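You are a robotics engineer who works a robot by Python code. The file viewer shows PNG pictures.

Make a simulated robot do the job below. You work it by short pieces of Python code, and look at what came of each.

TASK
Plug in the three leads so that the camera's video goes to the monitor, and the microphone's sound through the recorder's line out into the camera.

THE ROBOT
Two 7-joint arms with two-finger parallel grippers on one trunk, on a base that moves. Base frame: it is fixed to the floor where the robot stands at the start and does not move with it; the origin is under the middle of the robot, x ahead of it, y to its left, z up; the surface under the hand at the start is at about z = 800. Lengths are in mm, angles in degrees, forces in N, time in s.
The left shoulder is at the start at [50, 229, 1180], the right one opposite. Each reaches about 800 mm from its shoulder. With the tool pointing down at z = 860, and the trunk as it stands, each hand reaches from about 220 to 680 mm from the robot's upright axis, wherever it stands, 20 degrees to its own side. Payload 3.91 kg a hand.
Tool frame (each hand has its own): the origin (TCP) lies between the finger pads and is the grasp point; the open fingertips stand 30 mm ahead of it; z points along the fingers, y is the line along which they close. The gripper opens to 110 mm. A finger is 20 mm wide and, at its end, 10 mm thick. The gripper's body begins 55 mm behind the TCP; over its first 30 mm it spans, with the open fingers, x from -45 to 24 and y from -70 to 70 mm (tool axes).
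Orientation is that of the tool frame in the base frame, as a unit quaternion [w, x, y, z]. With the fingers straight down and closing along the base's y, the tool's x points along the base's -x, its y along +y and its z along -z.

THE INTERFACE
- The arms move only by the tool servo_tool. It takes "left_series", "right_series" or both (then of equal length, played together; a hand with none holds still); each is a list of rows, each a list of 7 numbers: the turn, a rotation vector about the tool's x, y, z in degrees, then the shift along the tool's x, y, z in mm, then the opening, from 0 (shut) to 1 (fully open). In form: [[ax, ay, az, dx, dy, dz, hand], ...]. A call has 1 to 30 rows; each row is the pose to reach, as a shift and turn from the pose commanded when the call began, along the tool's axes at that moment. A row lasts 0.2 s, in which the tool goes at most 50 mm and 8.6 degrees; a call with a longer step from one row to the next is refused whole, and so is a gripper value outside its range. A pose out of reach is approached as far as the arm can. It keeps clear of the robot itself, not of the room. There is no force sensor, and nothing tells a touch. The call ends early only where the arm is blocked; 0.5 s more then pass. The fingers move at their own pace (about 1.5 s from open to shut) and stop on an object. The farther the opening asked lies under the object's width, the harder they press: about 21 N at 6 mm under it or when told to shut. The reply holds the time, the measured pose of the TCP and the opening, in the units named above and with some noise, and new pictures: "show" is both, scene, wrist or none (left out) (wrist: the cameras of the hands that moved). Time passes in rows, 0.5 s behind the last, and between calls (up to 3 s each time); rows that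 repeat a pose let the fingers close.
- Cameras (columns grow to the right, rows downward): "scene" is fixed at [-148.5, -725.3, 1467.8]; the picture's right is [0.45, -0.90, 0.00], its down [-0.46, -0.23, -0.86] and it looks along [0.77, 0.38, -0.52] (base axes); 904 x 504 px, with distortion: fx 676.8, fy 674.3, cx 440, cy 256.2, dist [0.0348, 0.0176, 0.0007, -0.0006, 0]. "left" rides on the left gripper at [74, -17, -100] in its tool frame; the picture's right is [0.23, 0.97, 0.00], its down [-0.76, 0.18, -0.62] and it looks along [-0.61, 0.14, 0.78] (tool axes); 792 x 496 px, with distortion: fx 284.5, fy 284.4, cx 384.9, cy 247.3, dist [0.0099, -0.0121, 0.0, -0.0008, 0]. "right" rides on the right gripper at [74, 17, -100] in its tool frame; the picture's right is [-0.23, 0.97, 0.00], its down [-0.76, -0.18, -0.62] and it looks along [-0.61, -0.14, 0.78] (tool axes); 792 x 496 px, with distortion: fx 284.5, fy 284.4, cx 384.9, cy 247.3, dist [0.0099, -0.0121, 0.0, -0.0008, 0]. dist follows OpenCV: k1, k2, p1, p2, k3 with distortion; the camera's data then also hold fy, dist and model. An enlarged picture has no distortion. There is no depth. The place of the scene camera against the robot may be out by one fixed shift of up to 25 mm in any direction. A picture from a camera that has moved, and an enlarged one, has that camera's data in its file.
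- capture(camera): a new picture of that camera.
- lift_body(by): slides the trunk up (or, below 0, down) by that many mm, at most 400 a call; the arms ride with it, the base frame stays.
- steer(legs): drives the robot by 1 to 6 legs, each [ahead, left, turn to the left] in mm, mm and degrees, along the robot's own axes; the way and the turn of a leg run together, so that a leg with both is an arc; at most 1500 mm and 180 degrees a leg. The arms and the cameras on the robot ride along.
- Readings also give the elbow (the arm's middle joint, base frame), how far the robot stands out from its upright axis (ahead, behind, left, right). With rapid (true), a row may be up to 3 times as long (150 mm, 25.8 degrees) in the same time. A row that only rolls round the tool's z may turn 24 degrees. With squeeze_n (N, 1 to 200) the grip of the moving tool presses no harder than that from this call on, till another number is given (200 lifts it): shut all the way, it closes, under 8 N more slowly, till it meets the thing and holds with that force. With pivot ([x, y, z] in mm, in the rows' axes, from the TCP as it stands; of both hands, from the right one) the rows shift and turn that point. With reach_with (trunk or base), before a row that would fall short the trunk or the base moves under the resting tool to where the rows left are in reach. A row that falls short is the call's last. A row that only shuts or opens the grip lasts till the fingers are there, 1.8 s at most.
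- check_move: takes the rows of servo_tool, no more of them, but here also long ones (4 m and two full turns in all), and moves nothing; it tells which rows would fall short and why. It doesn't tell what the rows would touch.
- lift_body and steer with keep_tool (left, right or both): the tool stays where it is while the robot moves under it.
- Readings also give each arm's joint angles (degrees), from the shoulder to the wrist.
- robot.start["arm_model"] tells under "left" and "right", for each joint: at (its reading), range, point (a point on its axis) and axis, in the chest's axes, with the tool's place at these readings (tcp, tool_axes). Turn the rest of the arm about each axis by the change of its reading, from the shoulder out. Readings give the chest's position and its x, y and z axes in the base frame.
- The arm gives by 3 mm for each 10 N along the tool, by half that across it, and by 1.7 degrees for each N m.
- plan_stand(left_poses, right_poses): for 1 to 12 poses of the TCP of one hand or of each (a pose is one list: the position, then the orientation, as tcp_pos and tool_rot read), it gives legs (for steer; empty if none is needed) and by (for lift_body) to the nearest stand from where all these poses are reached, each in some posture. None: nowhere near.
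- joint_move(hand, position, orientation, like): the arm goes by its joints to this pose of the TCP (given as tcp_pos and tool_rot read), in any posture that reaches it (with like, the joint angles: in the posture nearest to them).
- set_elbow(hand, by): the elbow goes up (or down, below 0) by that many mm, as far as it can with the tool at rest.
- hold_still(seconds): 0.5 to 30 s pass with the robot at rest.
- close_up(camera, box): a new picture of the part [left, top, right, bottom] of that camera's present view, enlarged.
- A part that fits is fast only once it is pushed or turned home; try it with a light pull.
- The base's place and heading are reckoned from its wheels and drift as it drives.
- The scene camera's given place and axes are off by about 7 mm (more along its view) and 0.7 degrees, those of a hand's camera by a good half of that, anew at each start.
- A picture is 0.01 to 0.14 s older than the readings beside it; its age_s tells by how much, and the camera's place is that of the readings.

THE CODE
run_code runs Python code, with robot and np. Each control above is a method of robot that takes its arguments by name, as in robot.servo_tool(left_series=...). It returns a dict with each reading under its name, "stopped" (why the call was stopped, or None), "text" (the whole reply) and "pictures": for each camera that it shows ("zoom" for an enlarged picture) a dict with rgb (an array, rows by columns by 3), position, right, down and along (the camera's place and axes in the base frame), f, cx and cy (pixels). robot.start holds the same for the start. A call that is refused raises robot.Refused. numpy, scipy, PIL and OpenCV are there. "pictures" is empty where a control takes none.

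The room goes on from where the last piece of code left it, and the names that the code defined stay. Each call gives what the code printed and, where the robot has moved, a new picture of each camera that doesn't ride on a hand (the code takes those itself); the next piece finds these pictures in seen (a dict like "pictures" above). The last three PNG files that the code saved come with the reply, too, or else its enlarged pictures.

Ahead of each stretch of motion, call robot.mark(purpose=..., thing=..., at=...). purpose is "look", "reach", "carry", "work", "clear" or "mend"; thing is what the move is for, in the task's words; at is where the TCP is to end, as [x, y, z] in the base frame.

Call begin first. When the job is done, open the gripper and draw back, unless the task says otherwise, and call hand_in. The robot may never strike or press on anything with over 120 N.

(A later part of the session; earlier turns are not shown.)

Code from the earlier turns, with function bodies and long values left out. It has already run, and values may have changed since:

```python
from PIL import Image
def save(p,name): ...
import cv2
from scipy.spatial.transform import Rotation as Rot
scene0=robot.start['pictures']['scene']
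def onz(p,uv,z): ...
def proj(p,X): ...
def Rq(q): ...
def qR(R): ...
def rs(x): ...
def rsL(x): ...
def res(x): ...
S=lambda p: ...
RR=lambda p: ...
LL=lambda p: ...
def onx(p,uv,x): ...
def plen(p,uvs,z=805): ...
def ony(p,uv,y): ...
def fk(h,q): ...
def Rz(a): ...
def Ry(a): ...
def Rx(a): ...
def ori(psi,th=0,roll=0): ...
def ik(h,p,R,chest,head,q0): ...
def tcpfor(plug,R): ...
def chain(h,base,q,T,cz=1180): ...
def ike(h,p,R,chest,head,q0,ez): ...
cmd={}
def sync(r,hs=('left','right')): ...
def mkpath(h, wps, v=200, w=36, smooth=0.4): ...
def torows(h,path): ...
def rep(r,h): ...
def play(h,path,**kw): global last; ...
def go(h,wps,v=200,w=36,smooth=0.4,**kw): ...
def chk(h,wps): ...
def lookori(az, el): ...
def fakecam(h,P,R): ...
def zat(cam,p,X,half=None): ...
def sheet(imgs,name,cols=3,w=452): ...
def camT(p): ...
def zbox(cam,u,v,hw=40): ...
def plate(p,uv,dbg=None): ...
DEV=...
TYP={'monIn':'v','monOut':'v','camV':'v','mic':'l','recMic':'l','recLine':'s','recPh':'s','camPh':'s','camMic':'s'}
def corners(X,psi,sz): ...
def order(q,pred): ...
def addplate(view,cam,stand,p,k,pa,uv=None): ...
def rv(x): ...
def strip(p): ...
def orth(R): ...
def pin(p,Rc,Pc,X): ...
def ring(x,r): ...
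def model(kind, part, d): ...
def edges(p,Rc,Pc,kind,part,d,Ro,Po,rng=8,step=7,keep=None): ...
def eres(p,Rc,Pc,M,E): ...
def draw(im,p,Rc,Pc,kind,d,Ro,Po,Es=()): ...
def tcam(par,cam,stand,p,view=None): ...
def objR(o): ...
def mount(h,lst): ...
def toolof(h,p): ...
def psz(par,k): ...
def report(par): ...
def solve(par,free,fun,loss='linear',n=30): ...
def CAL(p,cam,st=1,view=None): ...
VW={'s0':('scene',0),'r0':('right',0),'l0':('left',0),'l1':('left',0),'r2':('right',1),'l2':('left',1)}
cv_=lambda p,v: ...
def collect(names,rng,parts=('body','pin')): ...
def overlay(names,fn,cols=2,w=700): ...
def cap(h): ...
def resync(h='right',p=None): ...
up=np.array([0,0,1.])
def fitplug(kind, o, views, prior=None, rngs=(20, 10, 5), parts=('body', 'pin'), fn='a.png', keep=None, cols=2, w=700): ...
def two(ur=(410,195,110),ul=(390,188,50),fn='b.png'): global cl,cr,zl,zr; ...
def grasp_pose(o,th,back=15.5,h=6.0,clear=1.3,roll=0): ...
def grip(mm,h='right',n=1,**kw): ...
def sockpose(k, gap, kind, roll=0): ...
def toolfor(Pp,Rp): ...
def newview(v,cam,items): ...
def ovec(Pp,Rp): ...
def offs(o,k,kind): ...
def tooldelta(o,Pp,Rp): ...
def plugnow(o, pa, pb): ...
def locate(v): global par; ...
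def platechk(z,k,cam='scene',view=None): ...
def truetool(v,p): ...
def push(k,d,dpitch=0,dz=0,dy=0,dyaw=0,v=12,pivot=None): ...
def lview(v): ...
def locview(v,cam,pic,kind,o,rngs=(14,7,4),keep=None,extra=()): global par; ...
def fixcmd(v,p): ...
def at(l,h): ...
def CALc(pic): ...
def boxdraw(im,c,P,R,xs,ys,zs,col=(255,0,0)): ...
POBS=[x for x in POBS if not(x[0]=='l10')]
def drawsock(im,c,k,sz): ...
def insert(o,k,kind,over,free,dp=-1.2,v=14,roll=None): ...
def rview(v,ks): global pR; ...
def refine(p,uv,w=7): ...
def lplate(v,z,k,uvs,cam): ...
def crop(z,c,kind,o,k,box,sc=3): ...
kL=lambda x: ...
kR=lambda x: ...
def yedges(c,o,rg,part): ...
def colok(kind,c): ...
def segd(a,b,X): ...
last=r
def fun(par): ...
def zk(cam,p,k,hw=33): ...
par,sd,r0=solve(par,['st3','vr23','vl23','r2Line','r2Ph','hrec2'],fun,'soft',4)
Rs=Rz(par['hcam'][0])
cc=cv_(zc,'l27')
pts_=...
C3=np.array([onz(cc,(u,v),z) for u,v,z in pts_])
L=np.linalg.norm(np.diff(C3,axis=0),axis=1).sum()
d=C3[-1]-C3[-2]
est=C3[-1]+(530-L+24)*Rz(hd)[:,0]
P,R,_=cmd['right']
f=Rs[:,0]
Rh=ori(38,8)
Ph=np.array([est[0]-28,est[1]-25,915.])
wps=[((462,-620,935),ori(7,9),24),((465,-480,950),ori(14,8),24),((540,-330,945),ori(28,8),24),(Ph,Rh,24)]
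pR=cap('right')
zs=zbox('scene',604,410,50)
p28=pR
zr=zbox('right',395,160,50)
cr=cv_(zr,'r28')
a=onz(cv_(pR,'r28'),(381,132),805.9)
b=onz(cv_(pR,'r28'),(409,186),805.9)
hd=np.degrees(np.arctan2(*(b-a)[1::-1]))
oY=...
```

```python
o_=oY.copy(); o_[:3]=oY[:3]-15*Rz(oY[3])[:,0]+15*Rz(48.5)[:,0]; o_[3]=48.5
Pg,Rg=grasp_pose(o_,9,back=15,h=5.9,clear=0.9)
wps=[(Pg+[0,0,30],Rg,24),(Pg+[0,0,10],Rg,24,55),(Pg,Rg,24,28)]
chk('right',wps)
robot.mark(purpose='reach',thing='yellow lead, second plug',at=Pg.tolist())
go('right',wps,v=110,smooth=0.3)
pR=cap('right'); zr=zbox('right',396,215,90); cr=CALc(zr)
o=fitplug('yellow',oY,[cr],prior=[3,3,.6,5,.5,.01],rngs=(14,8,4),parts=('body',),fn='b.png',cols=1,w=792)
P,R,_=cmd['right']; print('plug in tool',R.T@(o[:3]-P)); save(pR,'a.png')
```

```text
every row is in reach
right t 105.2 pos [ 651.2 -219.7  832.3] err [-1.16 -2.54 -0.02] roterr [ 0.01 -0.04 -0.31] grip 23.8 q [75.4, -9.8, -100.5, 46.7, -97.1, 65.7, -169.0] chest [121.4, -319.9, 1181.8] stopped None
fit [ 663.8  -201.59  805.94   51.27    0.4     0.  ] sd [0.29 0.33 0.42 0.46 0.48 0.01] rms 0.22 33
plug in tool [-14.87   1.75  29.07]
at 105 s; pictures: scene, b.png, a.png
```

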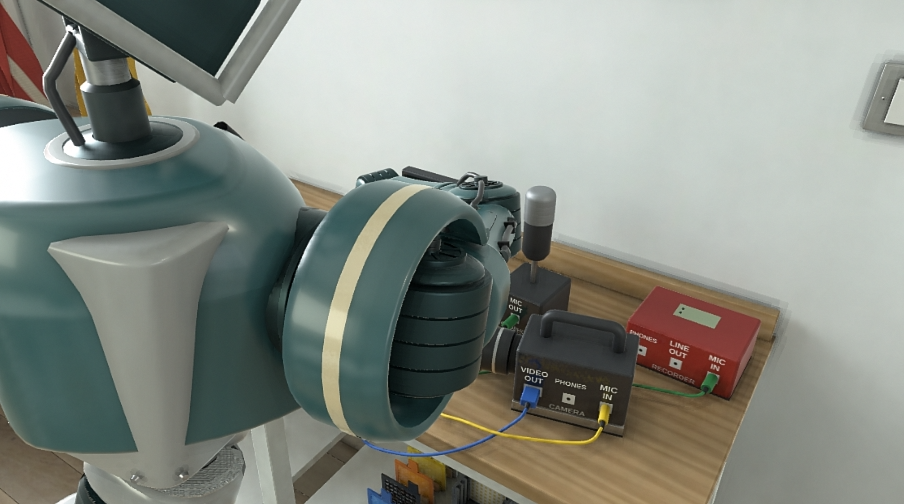

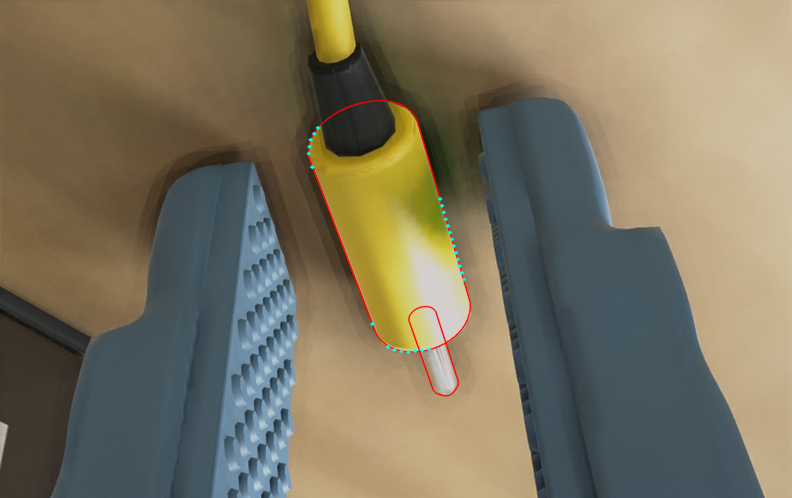

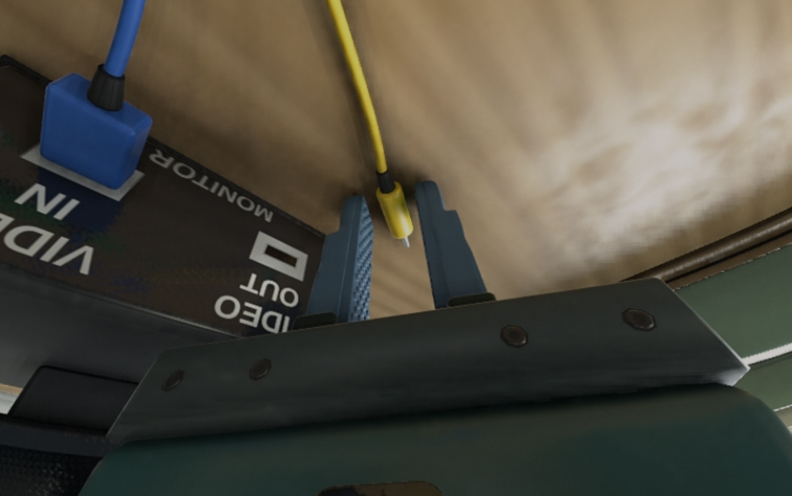

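```python
robot.mark(purpose='reach',thing='yellow lead, second plug',at=P.tolist())
play('right',[(P,R,0),(P,R,0)])
HP=np.array([-14.9,0,29.1]); HR=ori(0,9).T
zr=zbox('right',396,215,66); cr=CALc(zr); im=np.asarray(zr['rgb']).copy(); oo=ovec(P+R@HP,R@HR); draw(im,cr,*camT(cr),'yellow',par['yellow'],objR(oo),oo[:3]); Image.fromarray(im).save('b.png')
k='r2Line'; Pw,Rw=toolfor(*sockpose(k,4,'yellow',12)); print(Pw)
wps=[(P+[-8,-8,25],ori(45,9),None,70),((590,-270,915),ori(32,9),None),((490,-420,960),ori(12,9),None),((462,-580,965),ori(0,9),None),((480,-700,955),ori(-10,9,3),None),((540,-735,935),ori(-10,9,7),None)]
wps2=[((605,-715,905),Rw,None),(Pw+[-6,1,18],Rw,None,90),(Pw-4*Rz(-9.4)[:,0]+2*up,Rw,None,50),(Pw,Rw,None,20)]
chk('right',wps+wps2+[toolfor(*sockpose(k,-22,'yellow',12))])
if 9<last['right_grip_width']<12.5:
    robot.mark(purpose='carry',thing='yellow lead to the recorder LINE OUT',at=[540,-735,935])
    go('right',wps,v=180)
pR=cap('right'); save(pR,'a.png'); pl=cap('left'); save(pl,'c.png')
```

```text
right t 106.2 pos [ 651.1 -219.6  832.4] err [-1.26 -2.44  0.08] roterr [ 0.01 -0.04 -0.31] grip 10.9 q [75.4, -9.8, -100.5, 46.7, -97.1, 65.7, -169.0] chest [121.4, -320.0, 1181.8] stopped None
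[ 634.61 -703.11  853.44]
every row is in reach
right t 111.2 pos [ 535.4 -737.6  937.9] err [-4.6 -2.6  2.9] roterr [-0.1  -0.18 -0.07] grip 10.8 q [90.1, 83.7, -100.9, 107.3, -92.7, 68.3, -145.6] chest [121.4, -319.9, 1181.5] stopped None
at 111 s; pictures: scene, b.png, a.png, c.png
```

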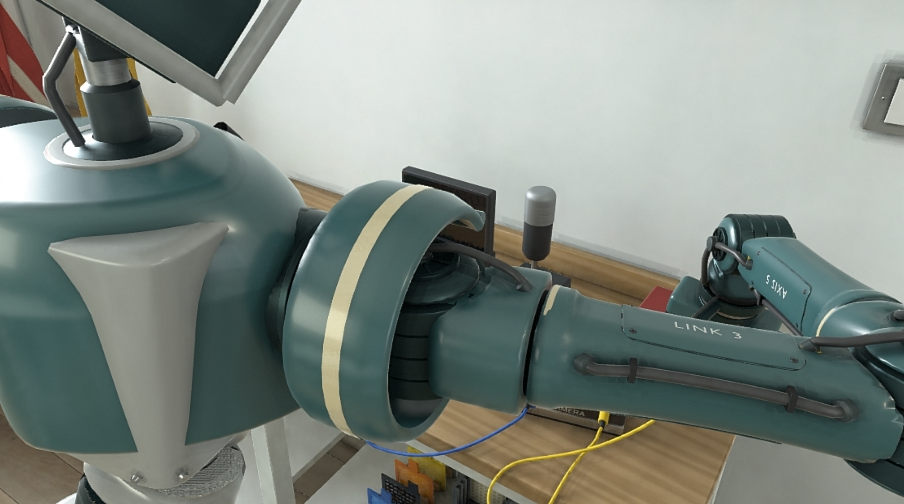

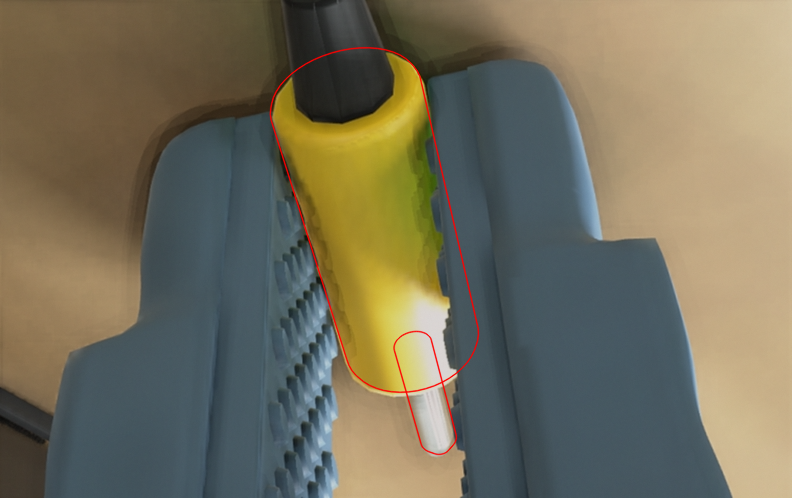

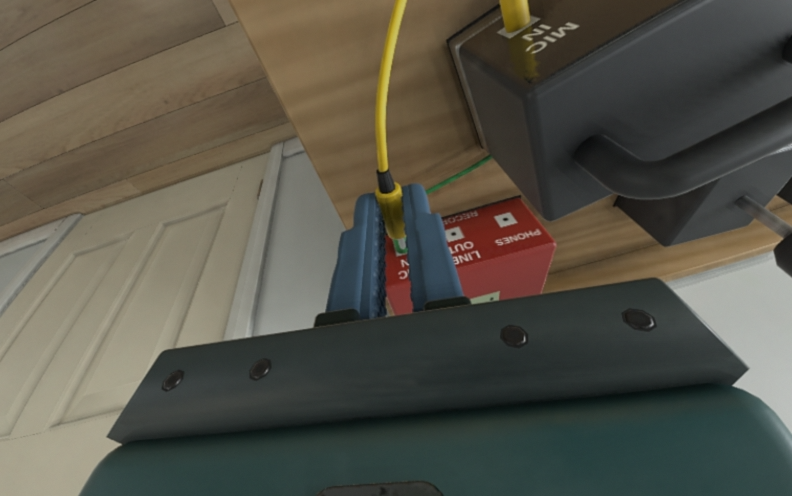

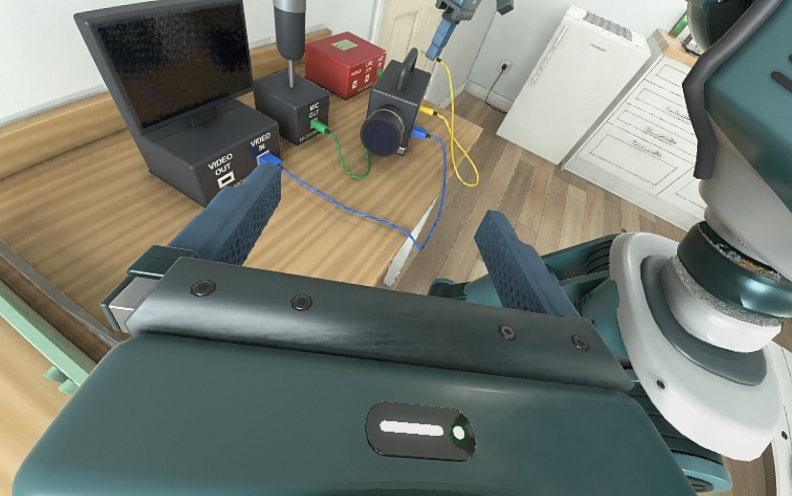

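```python
p29=pR
newview('r29','right',[zk('right',p29,k_) for k_ in('r2Ph','r2Line')])
newview('l29','left',[zk('left',pl,k_) for k_ in('monOut','r2Line','r2Ph')])
par,sd,r0=solve(par,['vr29','vl29','vl27','vl24','vl23','r2Line','r2Ph','hrec2'],fun,'soft',4)
for k_ in['vr29','vl29','r2Line','hrec2']: print(k_,par[k_],sd[k_])
for view,cam,st,pp,k_,q in POBS[-5:]:
    print(view,k_,(pin(pp,*tcam(par,cam,st,pp,view),corners(par[k_],par['h'+DEV[k_]][0],psz(par,k_)))-q).ravel().round(1))
fixcmd('r29',p29); P,R,_=cmd['right']
zl=zbox('left',*proj(cv_(pl,'l29'),P+R@HP),33); zr=zbox('right',396,215,66); cr=cv_(zr,'r29'); cl=cv_(zl,'l29')
o=fitplug('yellow',ovec(P+R@HP,R@HR),[cr,cl],prior=[1.,1.,1.,.7,1.5,.01],rngs=(12,8,4),w=792,keep=[lambda x:x[0]<415 or x[1]>375 or x[1]<120,lambda x:True])
print(R.T@(o[:3]-P),np.degrees(Rot.from_matrix(R.T@objR(o)@HR.T).as_rotvec()))
```

```text
miss r29 r2Line
vr29 [ 0.72 -0.66  1.58 -0.01 -0.17 -0.08] [0.6  0.47 0.58 0.09 0.1  0.1 ]
vl29 [-0.06  0.34 -0.1  -0.04  0.03  0.06] [0.58 0.15 0.59 0.03 0.07 0.03]
r2Line [ 672.05 -703.76  827.61] [0.11 0.06 0.03]
hrec2 [-9.43] [0.08]
r28 monOut [-0.3  0.1  0.  -0.1  0.3 -0.1 -0.   0.1]
r29 r2Ph [ 0.2  0.4 -0.1  0.5 -0.3 -0.2  0.1 -0.5]
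l29 monOut [ 0.2 -0.1 -0.3  0.2 -0.1  0.2  0.2 -0.1]
l29 r2Line [ 0.  -0.3  0.2 -0.3 -0.1  0.3  0.   0.3]
l29 r2Ph [ 0.1 -0.3 -0.1 -0.3  0.1  0.1 -0.2  0.5]
true-cmd [-0.68 -1.    1.89] [-0.17 -0.2   0.03]
fit [ 559.1  -736.37  910.98  -10.1    -0.31    6.86] sd [0.07 0.04 0.07 0.12 0.22 0.01] rms 0.69 147
[-15.12  -0.07  28.89] [ 0.02 -0.1   0.11]
at 111 s; pictures: a.png
```

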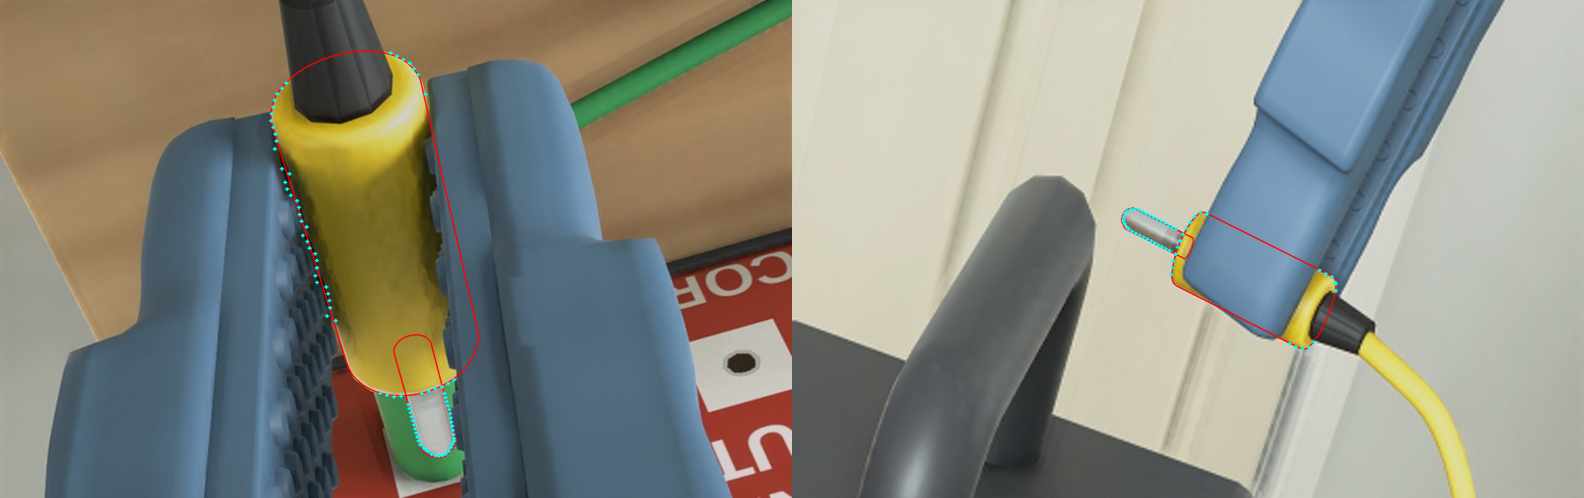

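```python
HP=R.T@(o[:3]-P); HR=R.T@objR(o)
Pw,Rw=toolfor(*sockpose(k,4,'yellow',12)); Rs=Rz(par['hrec2'][0])
wps2=[((605,-716,905),Rw,None),(Pw+[-6,0,18],Rw,None,90),(Pw-4*Rs[:,0]+2*up,Rw,None,50),(Pw,Rw,None,20)]
robot.mark(purpose='carry',thing='yellow lead to the recorder LINE OUT',at=Pw.tolist())
go('right',wps2,v=130,smooth=0.3)
rview('r30',['r2Ph']); p30=pR; save(pR,'a.png'); pl=cap('left')
zr=zbox('right',398,228,66); zl=zbox('left',368,80,33); zs=zbox('scene',670,372,36); sheet([zr['rgb'],zl['rgb'],zs['rgb']],'b.png',2,792)
```

```text
right t 113.5 pos [ 630.  -704.8  853.7] err [-4.47 -1.78  0.45] roterr [-0.28  0.11 -0.17] grip 10.8 q [82.5, 62.2, -106.3, 82.1, -83.3, 53.3, -152.7] chest [121.4, -319.9, 1181.5] stopped None
view r30 [ 0.26 -0.31  0.28 -0.02 -0.   -0.02]
true-cmd in socket axes [-0.35  0.16 -0.71] [-0.05 -0.04 -0.04]
at 114 s; pictures: scene, a.png, b.png
```

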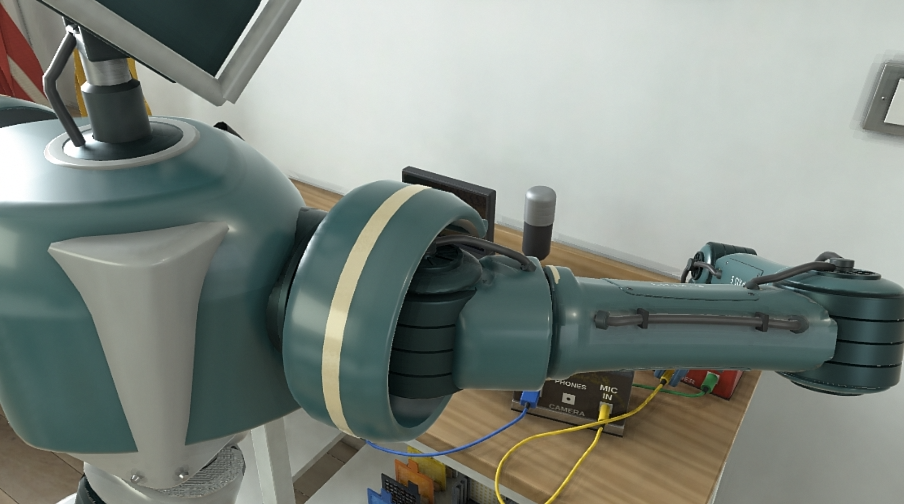

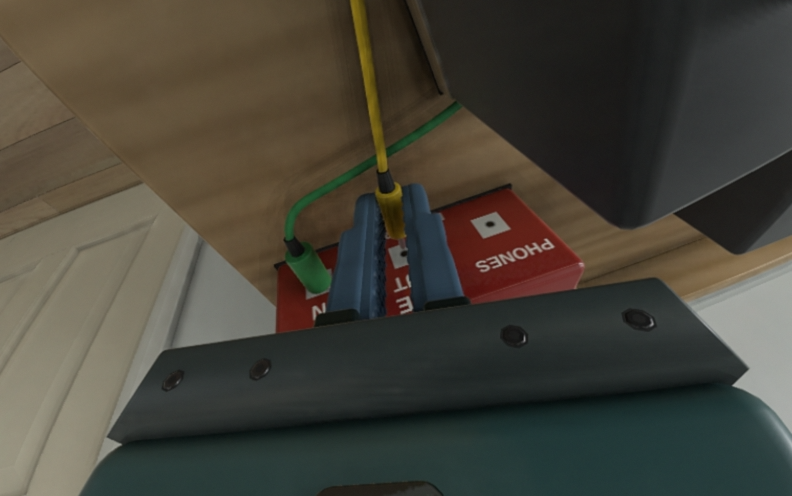

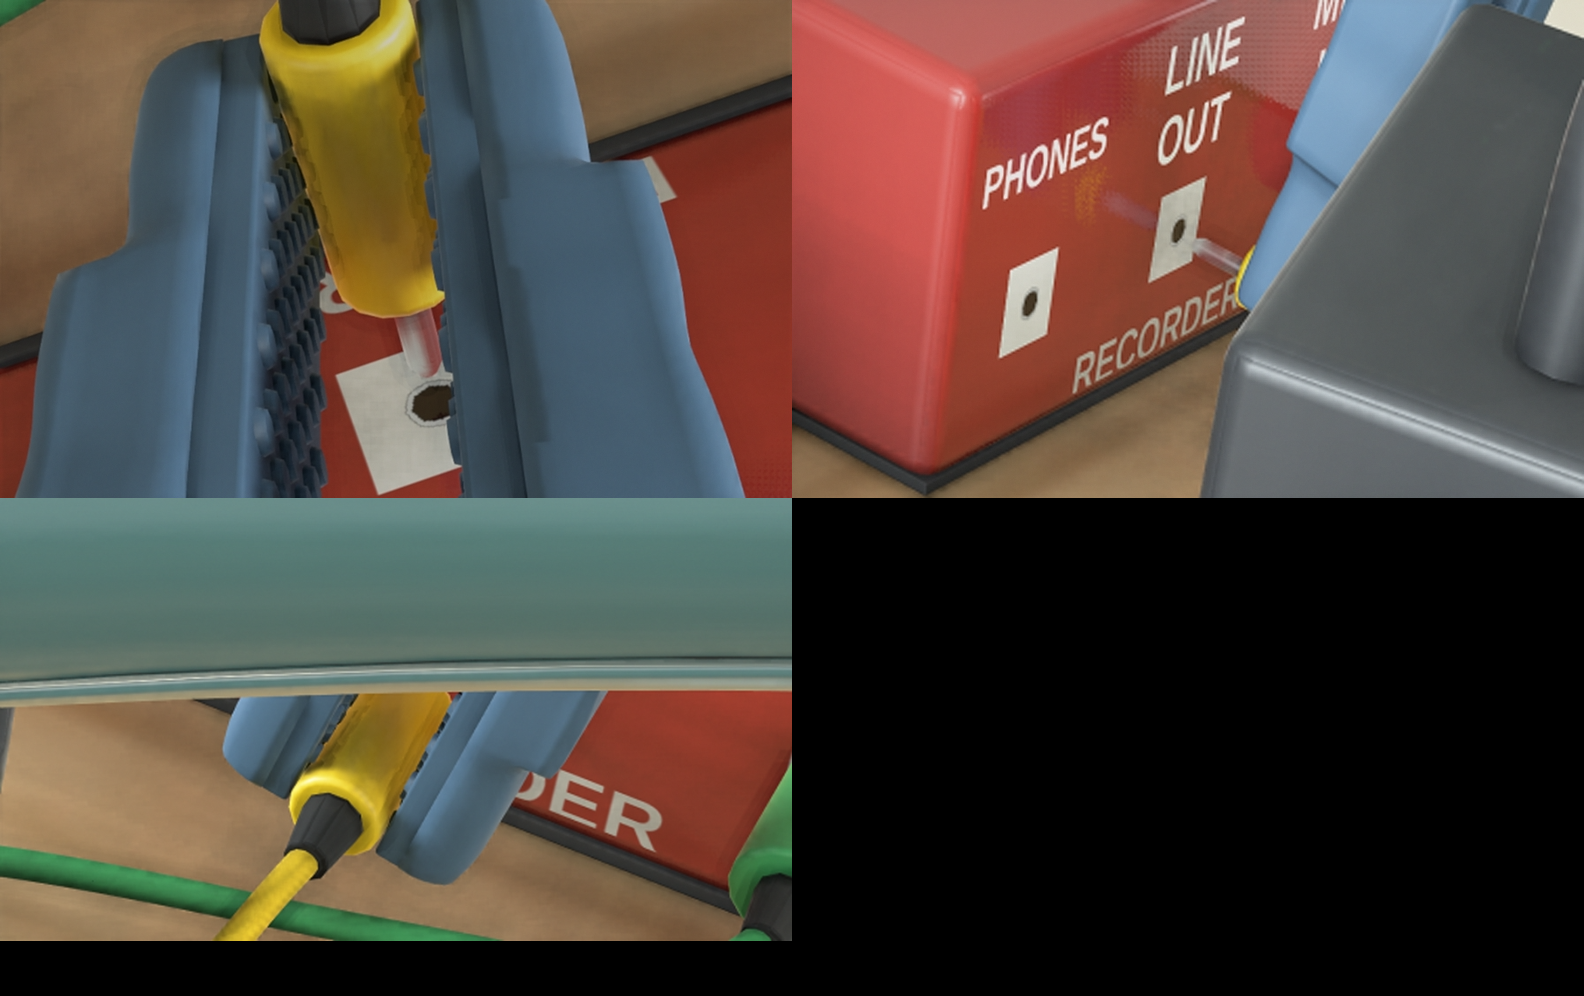

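```python
lplate('r30',zr,'r2Line',[(335,374),(379,494)],'right'); locate('r30')
newview('l30','left',[zk('left',pl,'monOut'),(zl,'r2Ph')]); lplate('l30',zl,'r2Line',[(1162-792,197),(1205-792,177),(1148-792,283)],'left'); locate('l30')
cr=cv_(zr,'r30'); cl=cv_(zl,'l30'); cs_=CAL(zs,'scene'); fixcmd('r30',p30); P,R,_=cmd['right']
o=fitplug('yellow',ovec(P+R@HP,R@HR),[cr,cl,cs_],prior=[.6,.6,.6,.4,.5,.01],rngs=(8,5,4),w=792,keep=[lambda x:x[0]<405 or (x[1]>300 and x[0]<438) or x[1]<50,lambda x:x[0]<455,lambda x:x[1]>300])
offs(o,k,'yellow'); print(R.T@(o[:3]-P))
Image.fromarray(np.vstack([crop(zr,cr,'yellow',o,k,(320,290,500,498),4),crop(zl,cl,'yellow',o,k,(345,165,465,315),6)])).save('b.png')
```

```text
r30 r2Line [ nan  nan  0.5 -6.5  0.5 -5.4  nan  nan]
view r30 [ 0.52 -0.28  0.2  -0.05  0.02  0.02]
l30 r2Line [2.7 2.8 2.6 3.  nan nan 2.9 1.4]
view l30 [ 0.02  0.32 -0.1  -0.04  0.03  0.06]
true-cmd [-0.08  0.25 -0.81] [-0.09 -0.02 -0.  ]
fit [ 654.36 -700.72  826.82   -9.45    0.37   11.92] sd [0.12 0.05 0.1  0.14 0.26 0.01] rms 0.72 94
tip-socket (ahead,left,up) [-4.15  0.1  -0.88] yaw -0.02 pitch(down+) 0.37 roll 11.92
[-15.08  -0.16  28.85]
at 114 s; pictures: a.png, b.png
```

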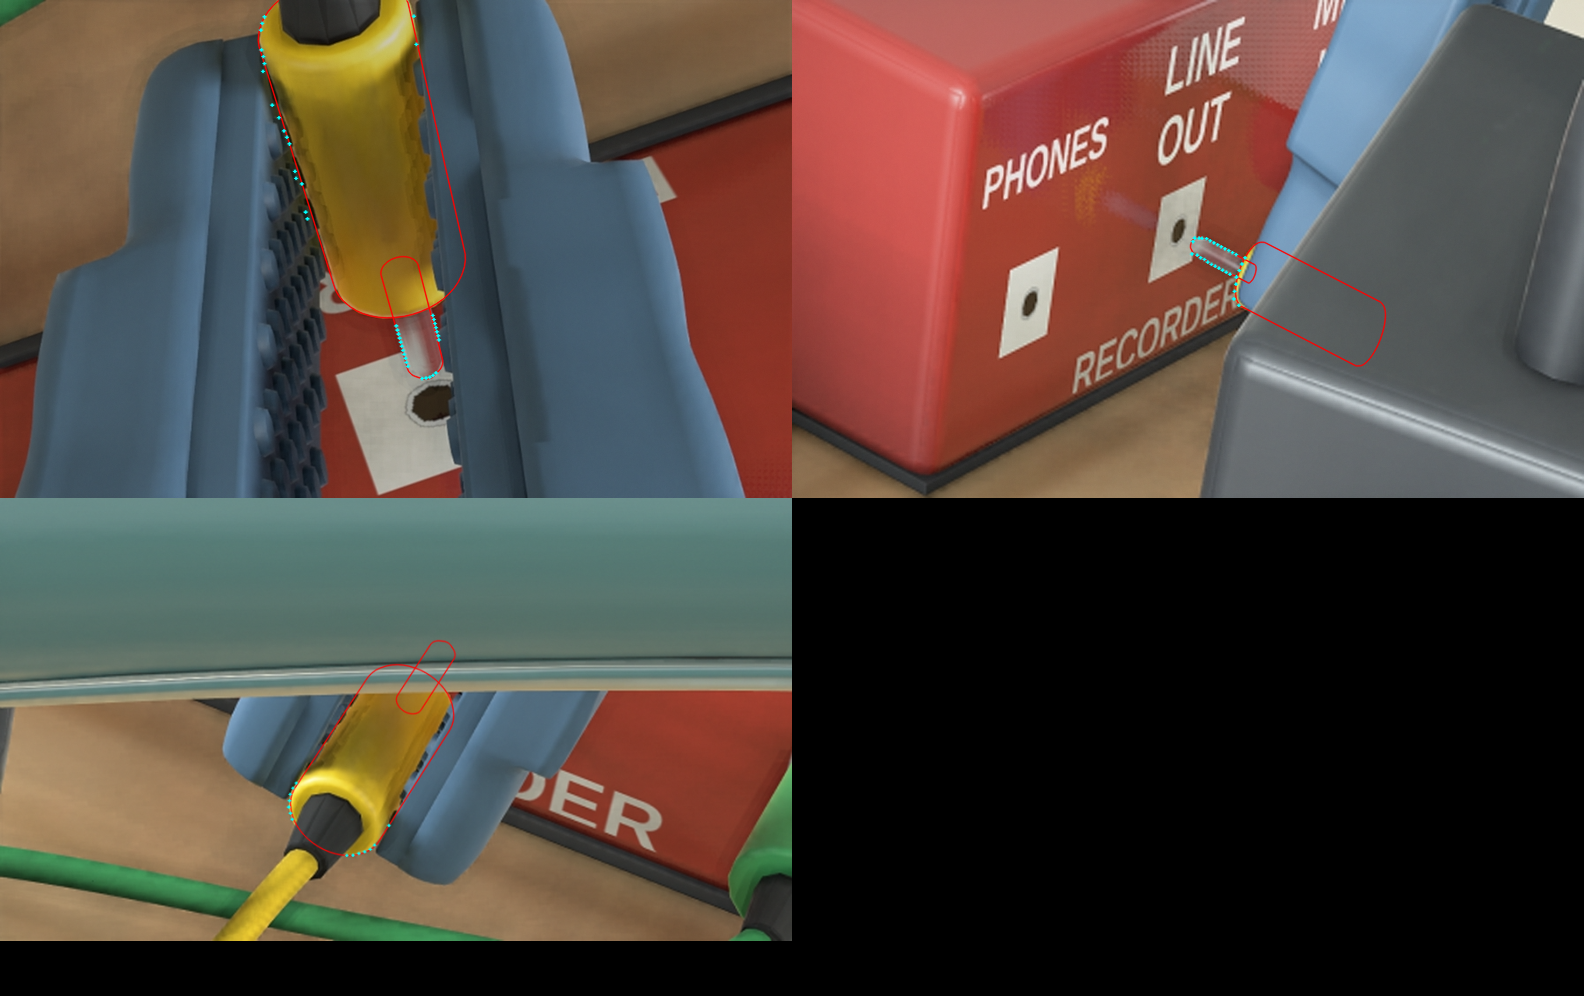

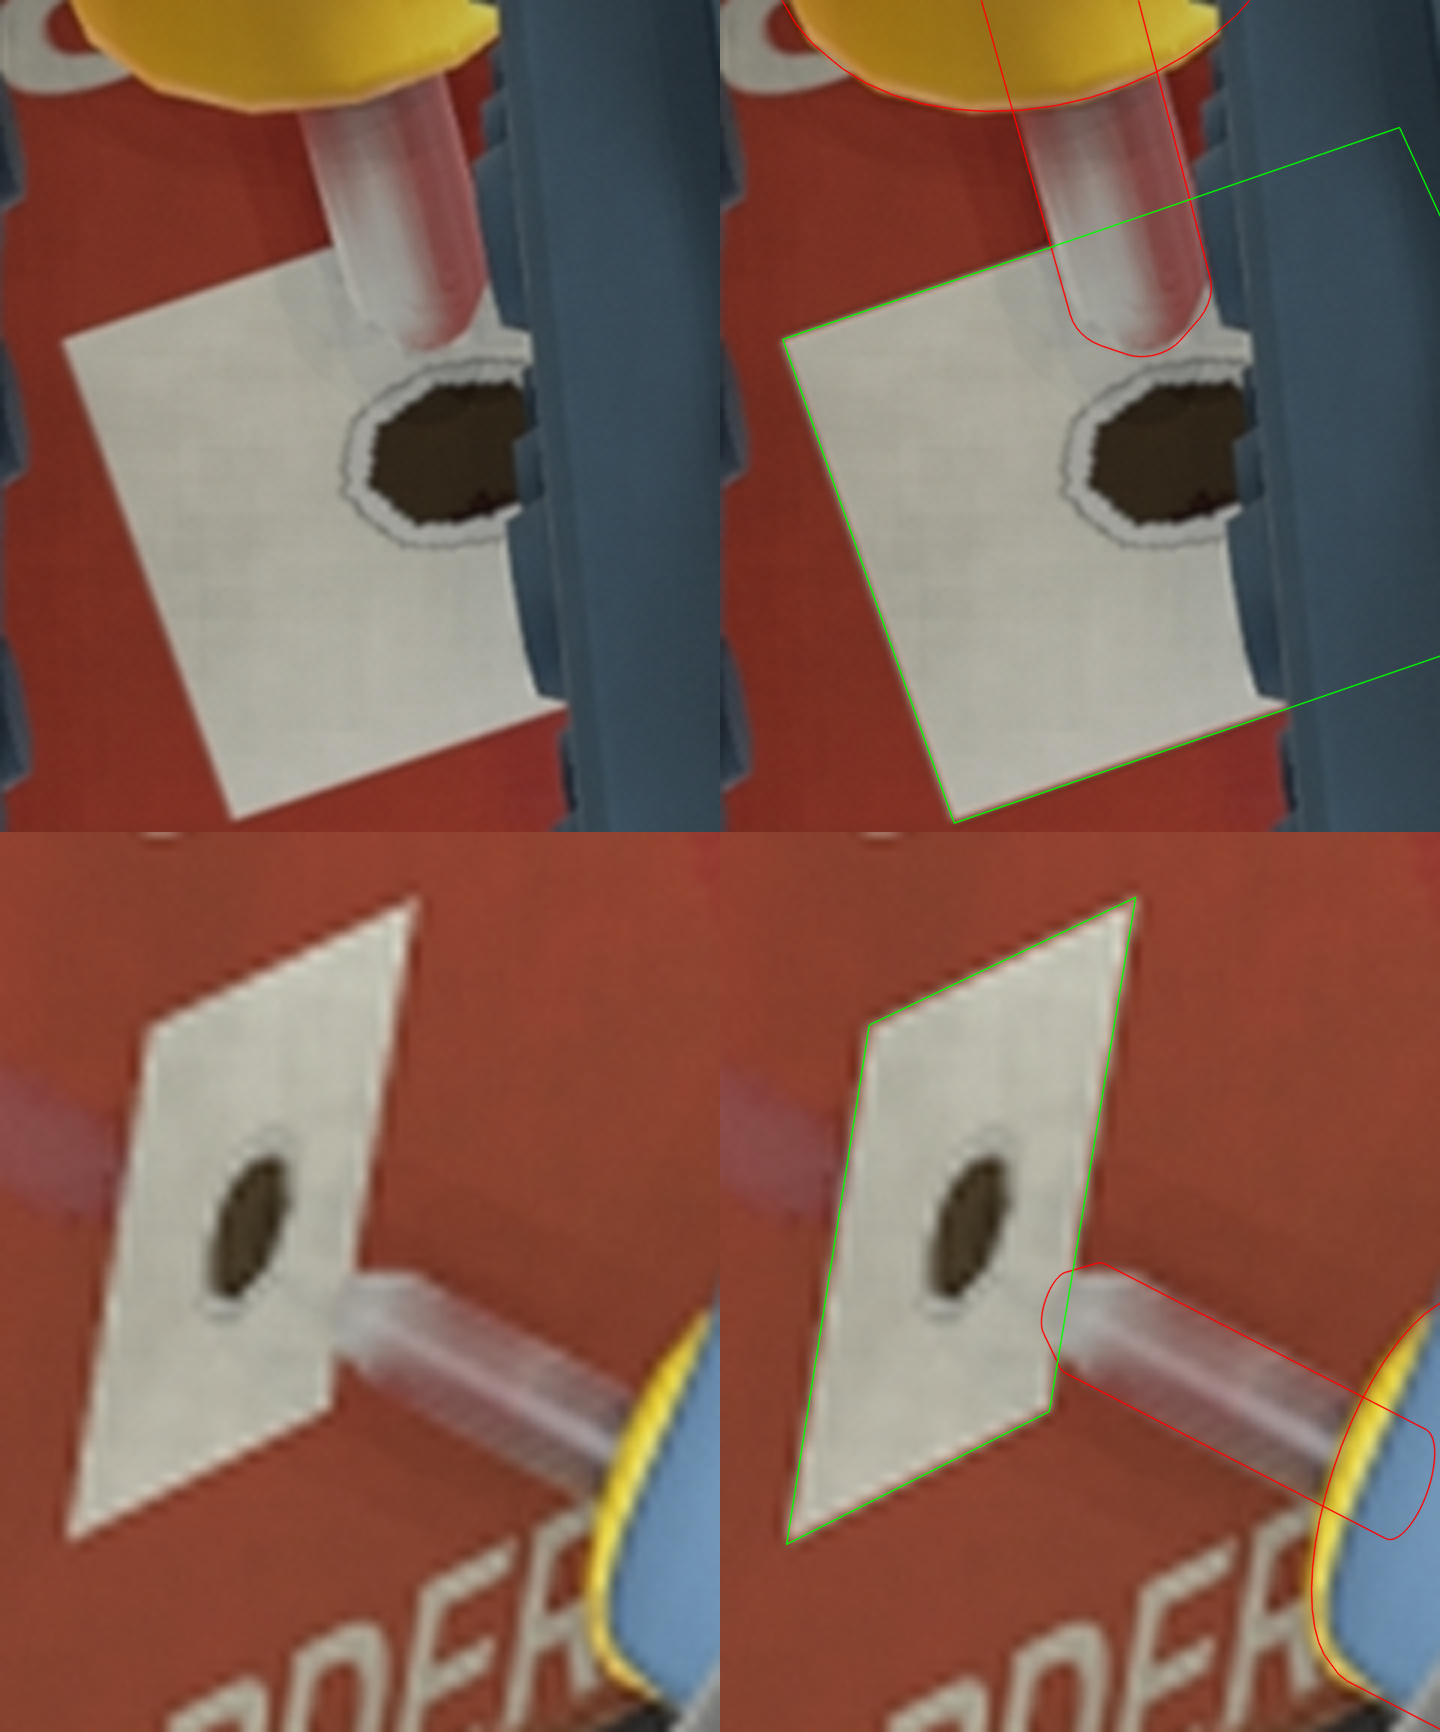

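```python
o[4]=0.15; o[2]-=0.05
w0=tooldelta(o,*sockpose(k,1.5,'yellow',o[5])); w2=tooldelta(o,*sockpose(k,-6,'yellow',o[5])); w4=insert(o,k,'yellow',7.3,3)[-1]
robot.mark(purpose='work',thing='yellow lead into the recorder LINE OUT',at=w4[0].tolist())
go('right',[(*w0,None,9),(*w2,None,12)],smooth=0.2)
rview('r31',['r2Ph']); lag=Rs.T@(truetool('r31',pR)[0]-cmd['right'][0])
zl0=zbox('left',368,80,33)
if lag[0]>-3.2:
    go('right',[w4],smooth=0.2); rview('r32',['r2Ph'])
zr=zbox('right',398,220,66); zl=zbox('left',368,80,33); zs=zbox('scene',670,370,36); cs_=CAL(zs,'scene'); cr=cv_(zr,'r32' if 'r32' in VW else 'r31')
oo=ovec(*sockpose(k,-13.8,'yellow')); ims=[]
for z_,c_ in[(zr,cr),(zs,cs_)]:
    im=np.asarray(z_['rgb']).copy(); draw(im,c_,*camT(c_),'yellow',par['yellow'],objR(oo),oo[:3]); drawsock(im,c_,k,psz(par,k)); ims.append(im)
sheet([zl0['rgb'],zl['rgb']]+ims,'b.png',2,792)
```

```text
right t 114.8 pos [ 638.7 -706.5  853.5] err [-5.61 -1.98  0.27] roterr [ 0.06  0.36 -0.04] grip 10.8 q [82.2, 60.8, -105.7, 79.5, -82.1, 54.0, -154.3] chest [121.1, -319.8, 1181.5] stopped None
view r31 [ 0.77 -1.12  0.25 -0.05 -0.03 -0.06]
true-cmd in socket axes [-2.18 -0.21  0.35] [ 0.03  0.41 -0.08]
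right t 116.5 pos [ 648.  -707.4  853.6] err [-10.68  -0.49   0.93] roterr [ 0.37  1.53 -0.03] grip 10.8 q [81.5, 58.9, -104.8, 75.9, -80.6, 54.6, -156.4] chest [118.0, -320.6, 1181.3] stopped None
view r32 [ 1.39 -0.5   0.54 -0.03 -0.05 -0.04]
true-cmd in socket axes [-6.75 -0.41  0.83] [0.24 1.53 0.07]
at 117 s; pictures: scene, b.png
```

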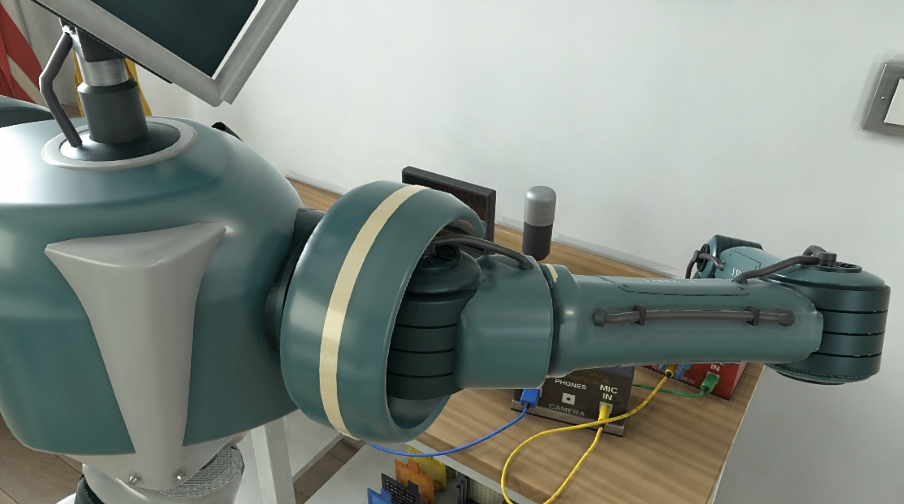

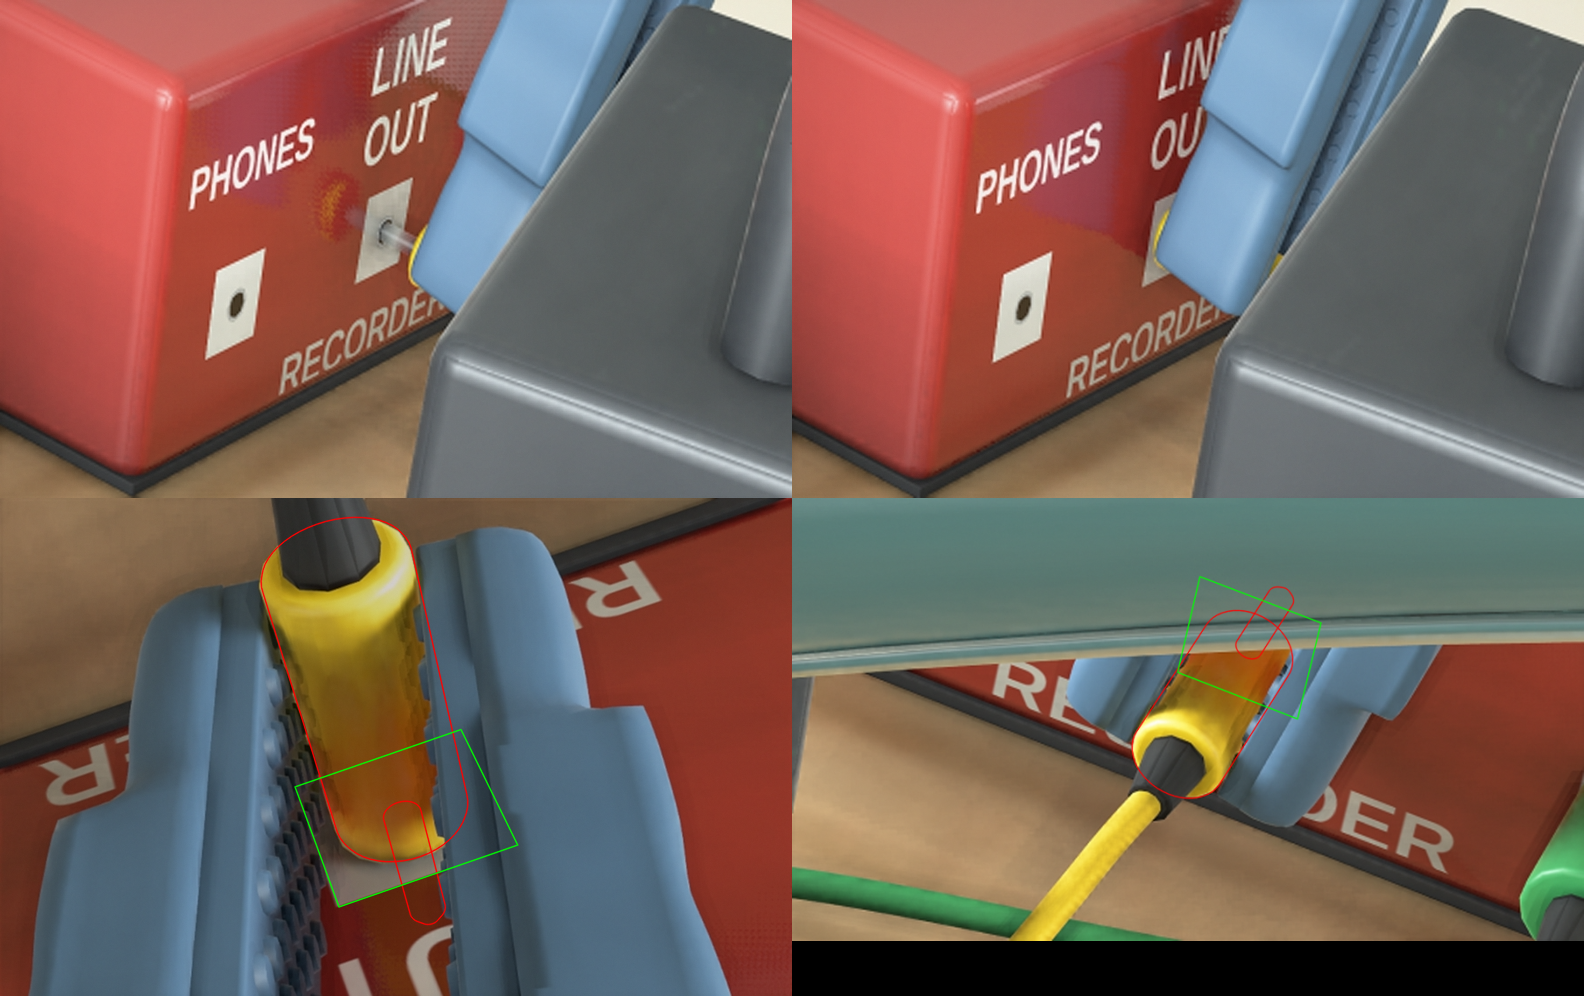

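```python
wp=push(k,-9.2,1.2,v=18,pivot=par[k]+7*Rs[:,0])
robot.mark(purpose='work',thing='yellow lead in the recorder LINE OUT (light pull)',at=wp[0].tolist())
go('right',[wp],smooth=0.2); rview('r33',['r2Ph'])
zr=zbox('right',398,220,66); zs=zbox('scene',670,370,36); cs_=CAL(zs,'scene'); cr=cv_(zr,'r33'); ims=[]
for z_,c_ in[(zr,cr),(zs,cs_)]:
    im=np.asarray(z_['rgb']).copy(); draw(im,c_,*camT(c_),'yellow',par['yellow'],objR(oo),oo[:3]); drawsock(im,c_,k,psz(par,k)); ims.append(im)
sheet(ims,'b.png',2,792)
```

```text
right t 117.5 pos [ 647.9 -707.4  853.5] err [-2.23 -1.91  0.42] roterr [ 0.05  0.02 -0.2 ] grip 10.8 q [81.6, 59.6, -104.8, 77.1, -81.4, 54.2, -155.7] chest [120.6, -320.6, 1181.1] stopped None
view r33 [ 0.65 -1.64  0.56 -0.03 -0.01 -0.06]
true-cmd in socket axes [ 1.73 -0.29  0.35] [ 0.15  0.07 -0.  ]
at 118 s; pictures: scene, b.png
```

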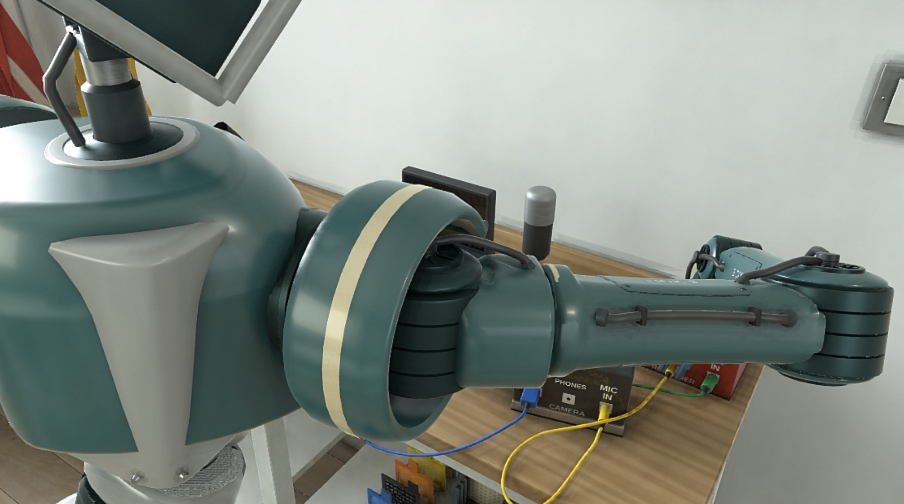

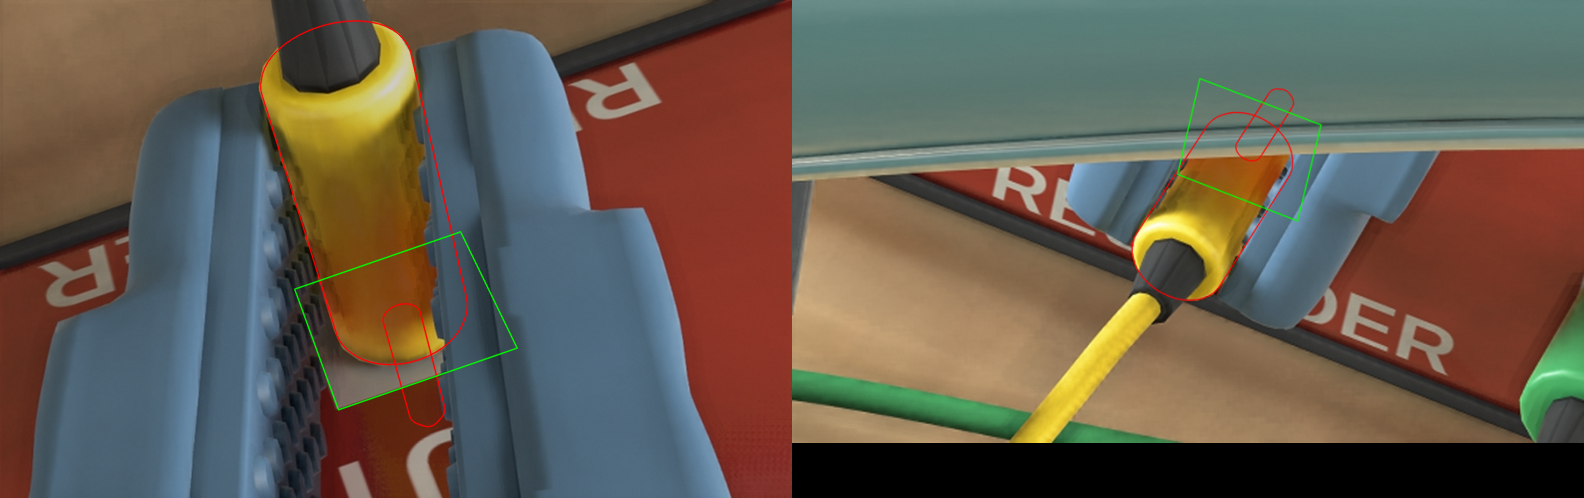

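```python
P,R,_=cmd['right']; f=Rs[:,0]
Pe=np.array([520,-690,1075.]); Re=ori(-8,5,0)
wps=[(P-75*R[:,2],R,26),((590,-725,1010),ori(-9,7,6),80),(Pe,Re,110)]
chk('right',wps)
robot.mark(purpose='clear',thing='yellow lead in the recorder LINE OUT',at=Pe.tolist())
pre=[(P+1.5*f,R,21),(P+1.5*f,R,22),(P+1.5*f-3*R[:,2],R,22),(P-13*R[:,2],R,22)]
keep_=list(cmd['right']); cmd['right']=list(pre[-1]); rest=mkpath('right',wps,v=160,smooth=0.2); cmd['right']=keep_
play('right',pre+rest)
pl=cap('left'); pR=cap('right'); save(pl,'c.png')
newview('l34','left',[zk('left',pl,k_) for k_ in('monOut','r2Ph')]); locate('l34')
newview('r34','right',[zk('right',pR,k_) for k_ in('camPh','r2Ph')]); locate('r34')
par['r2Mic']=par['r2Line']+Rz(par['hrec2'][0])@Rz(par['hrec'][0]).T@(par['recMic']-par['recLine']); DEV['r2Mic']='rec2'; TYP['r2Mic']='l'
ims=[]
for k_,kind in[('camV','blue'),('monIn','blue'),('mic','green'),('r2Mic','green'),('r2Line','yellow'),('camMic','yellow')]:
    l=par[kind][4 if kind=='blue' else 3]; oo=ovec(*sockpose(k_,-l,kind)); X=oo[:3]-12*objR(oo)[:,0]
    for cam,p_,v in[('left',pl,'l34'),('right',pR,'r34'),('scene',scene0,'s0')]:
        z_=zbox(cam,*proj(cv_(p_,v),X),30); c_=cv_(z_,v); im=np.asarray(z_['rgb']).copy()
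        uv=pin(c_,*camT(c_),model(kind,'body',par[kind])@objR(oo).T+oo[:3]); cv2.polylines(im,[(cv2.convexHull(uv.astype('float32'))*16).astype('int32')],True,(255,0,0),1,cv2.LINE_AA,4)
        cv2.putText(im,k_+' '+cam,(8,35),0,1.1,(255,255,0),2); ims.append(im)
sheet(ims[:9],'a.png',3,520); sheet(ims[9:],'b.png',3,520)
```

```text
every row is in reach
right t 121.4 pos [ 518.8 -692.7 1075.2] err [-1.2 -2.7  0.2] roterr [ 0.37  0.03 -0.37] grip 110.2 q [110.7, 77.7, -97.2, 113.3, -83.9, 96.5, -135.9] chest [120.4, -320.5, 1181.1] stopped None
view l34 [ 0.23 -0.09  0.29 -0.05 -0.06  0.02]
view r34 [ 1.07 -0.59  0.51 -0.02 -0.17 -0.04]
at 121 s; pictures: scene, c.png, a.png, b.png
```

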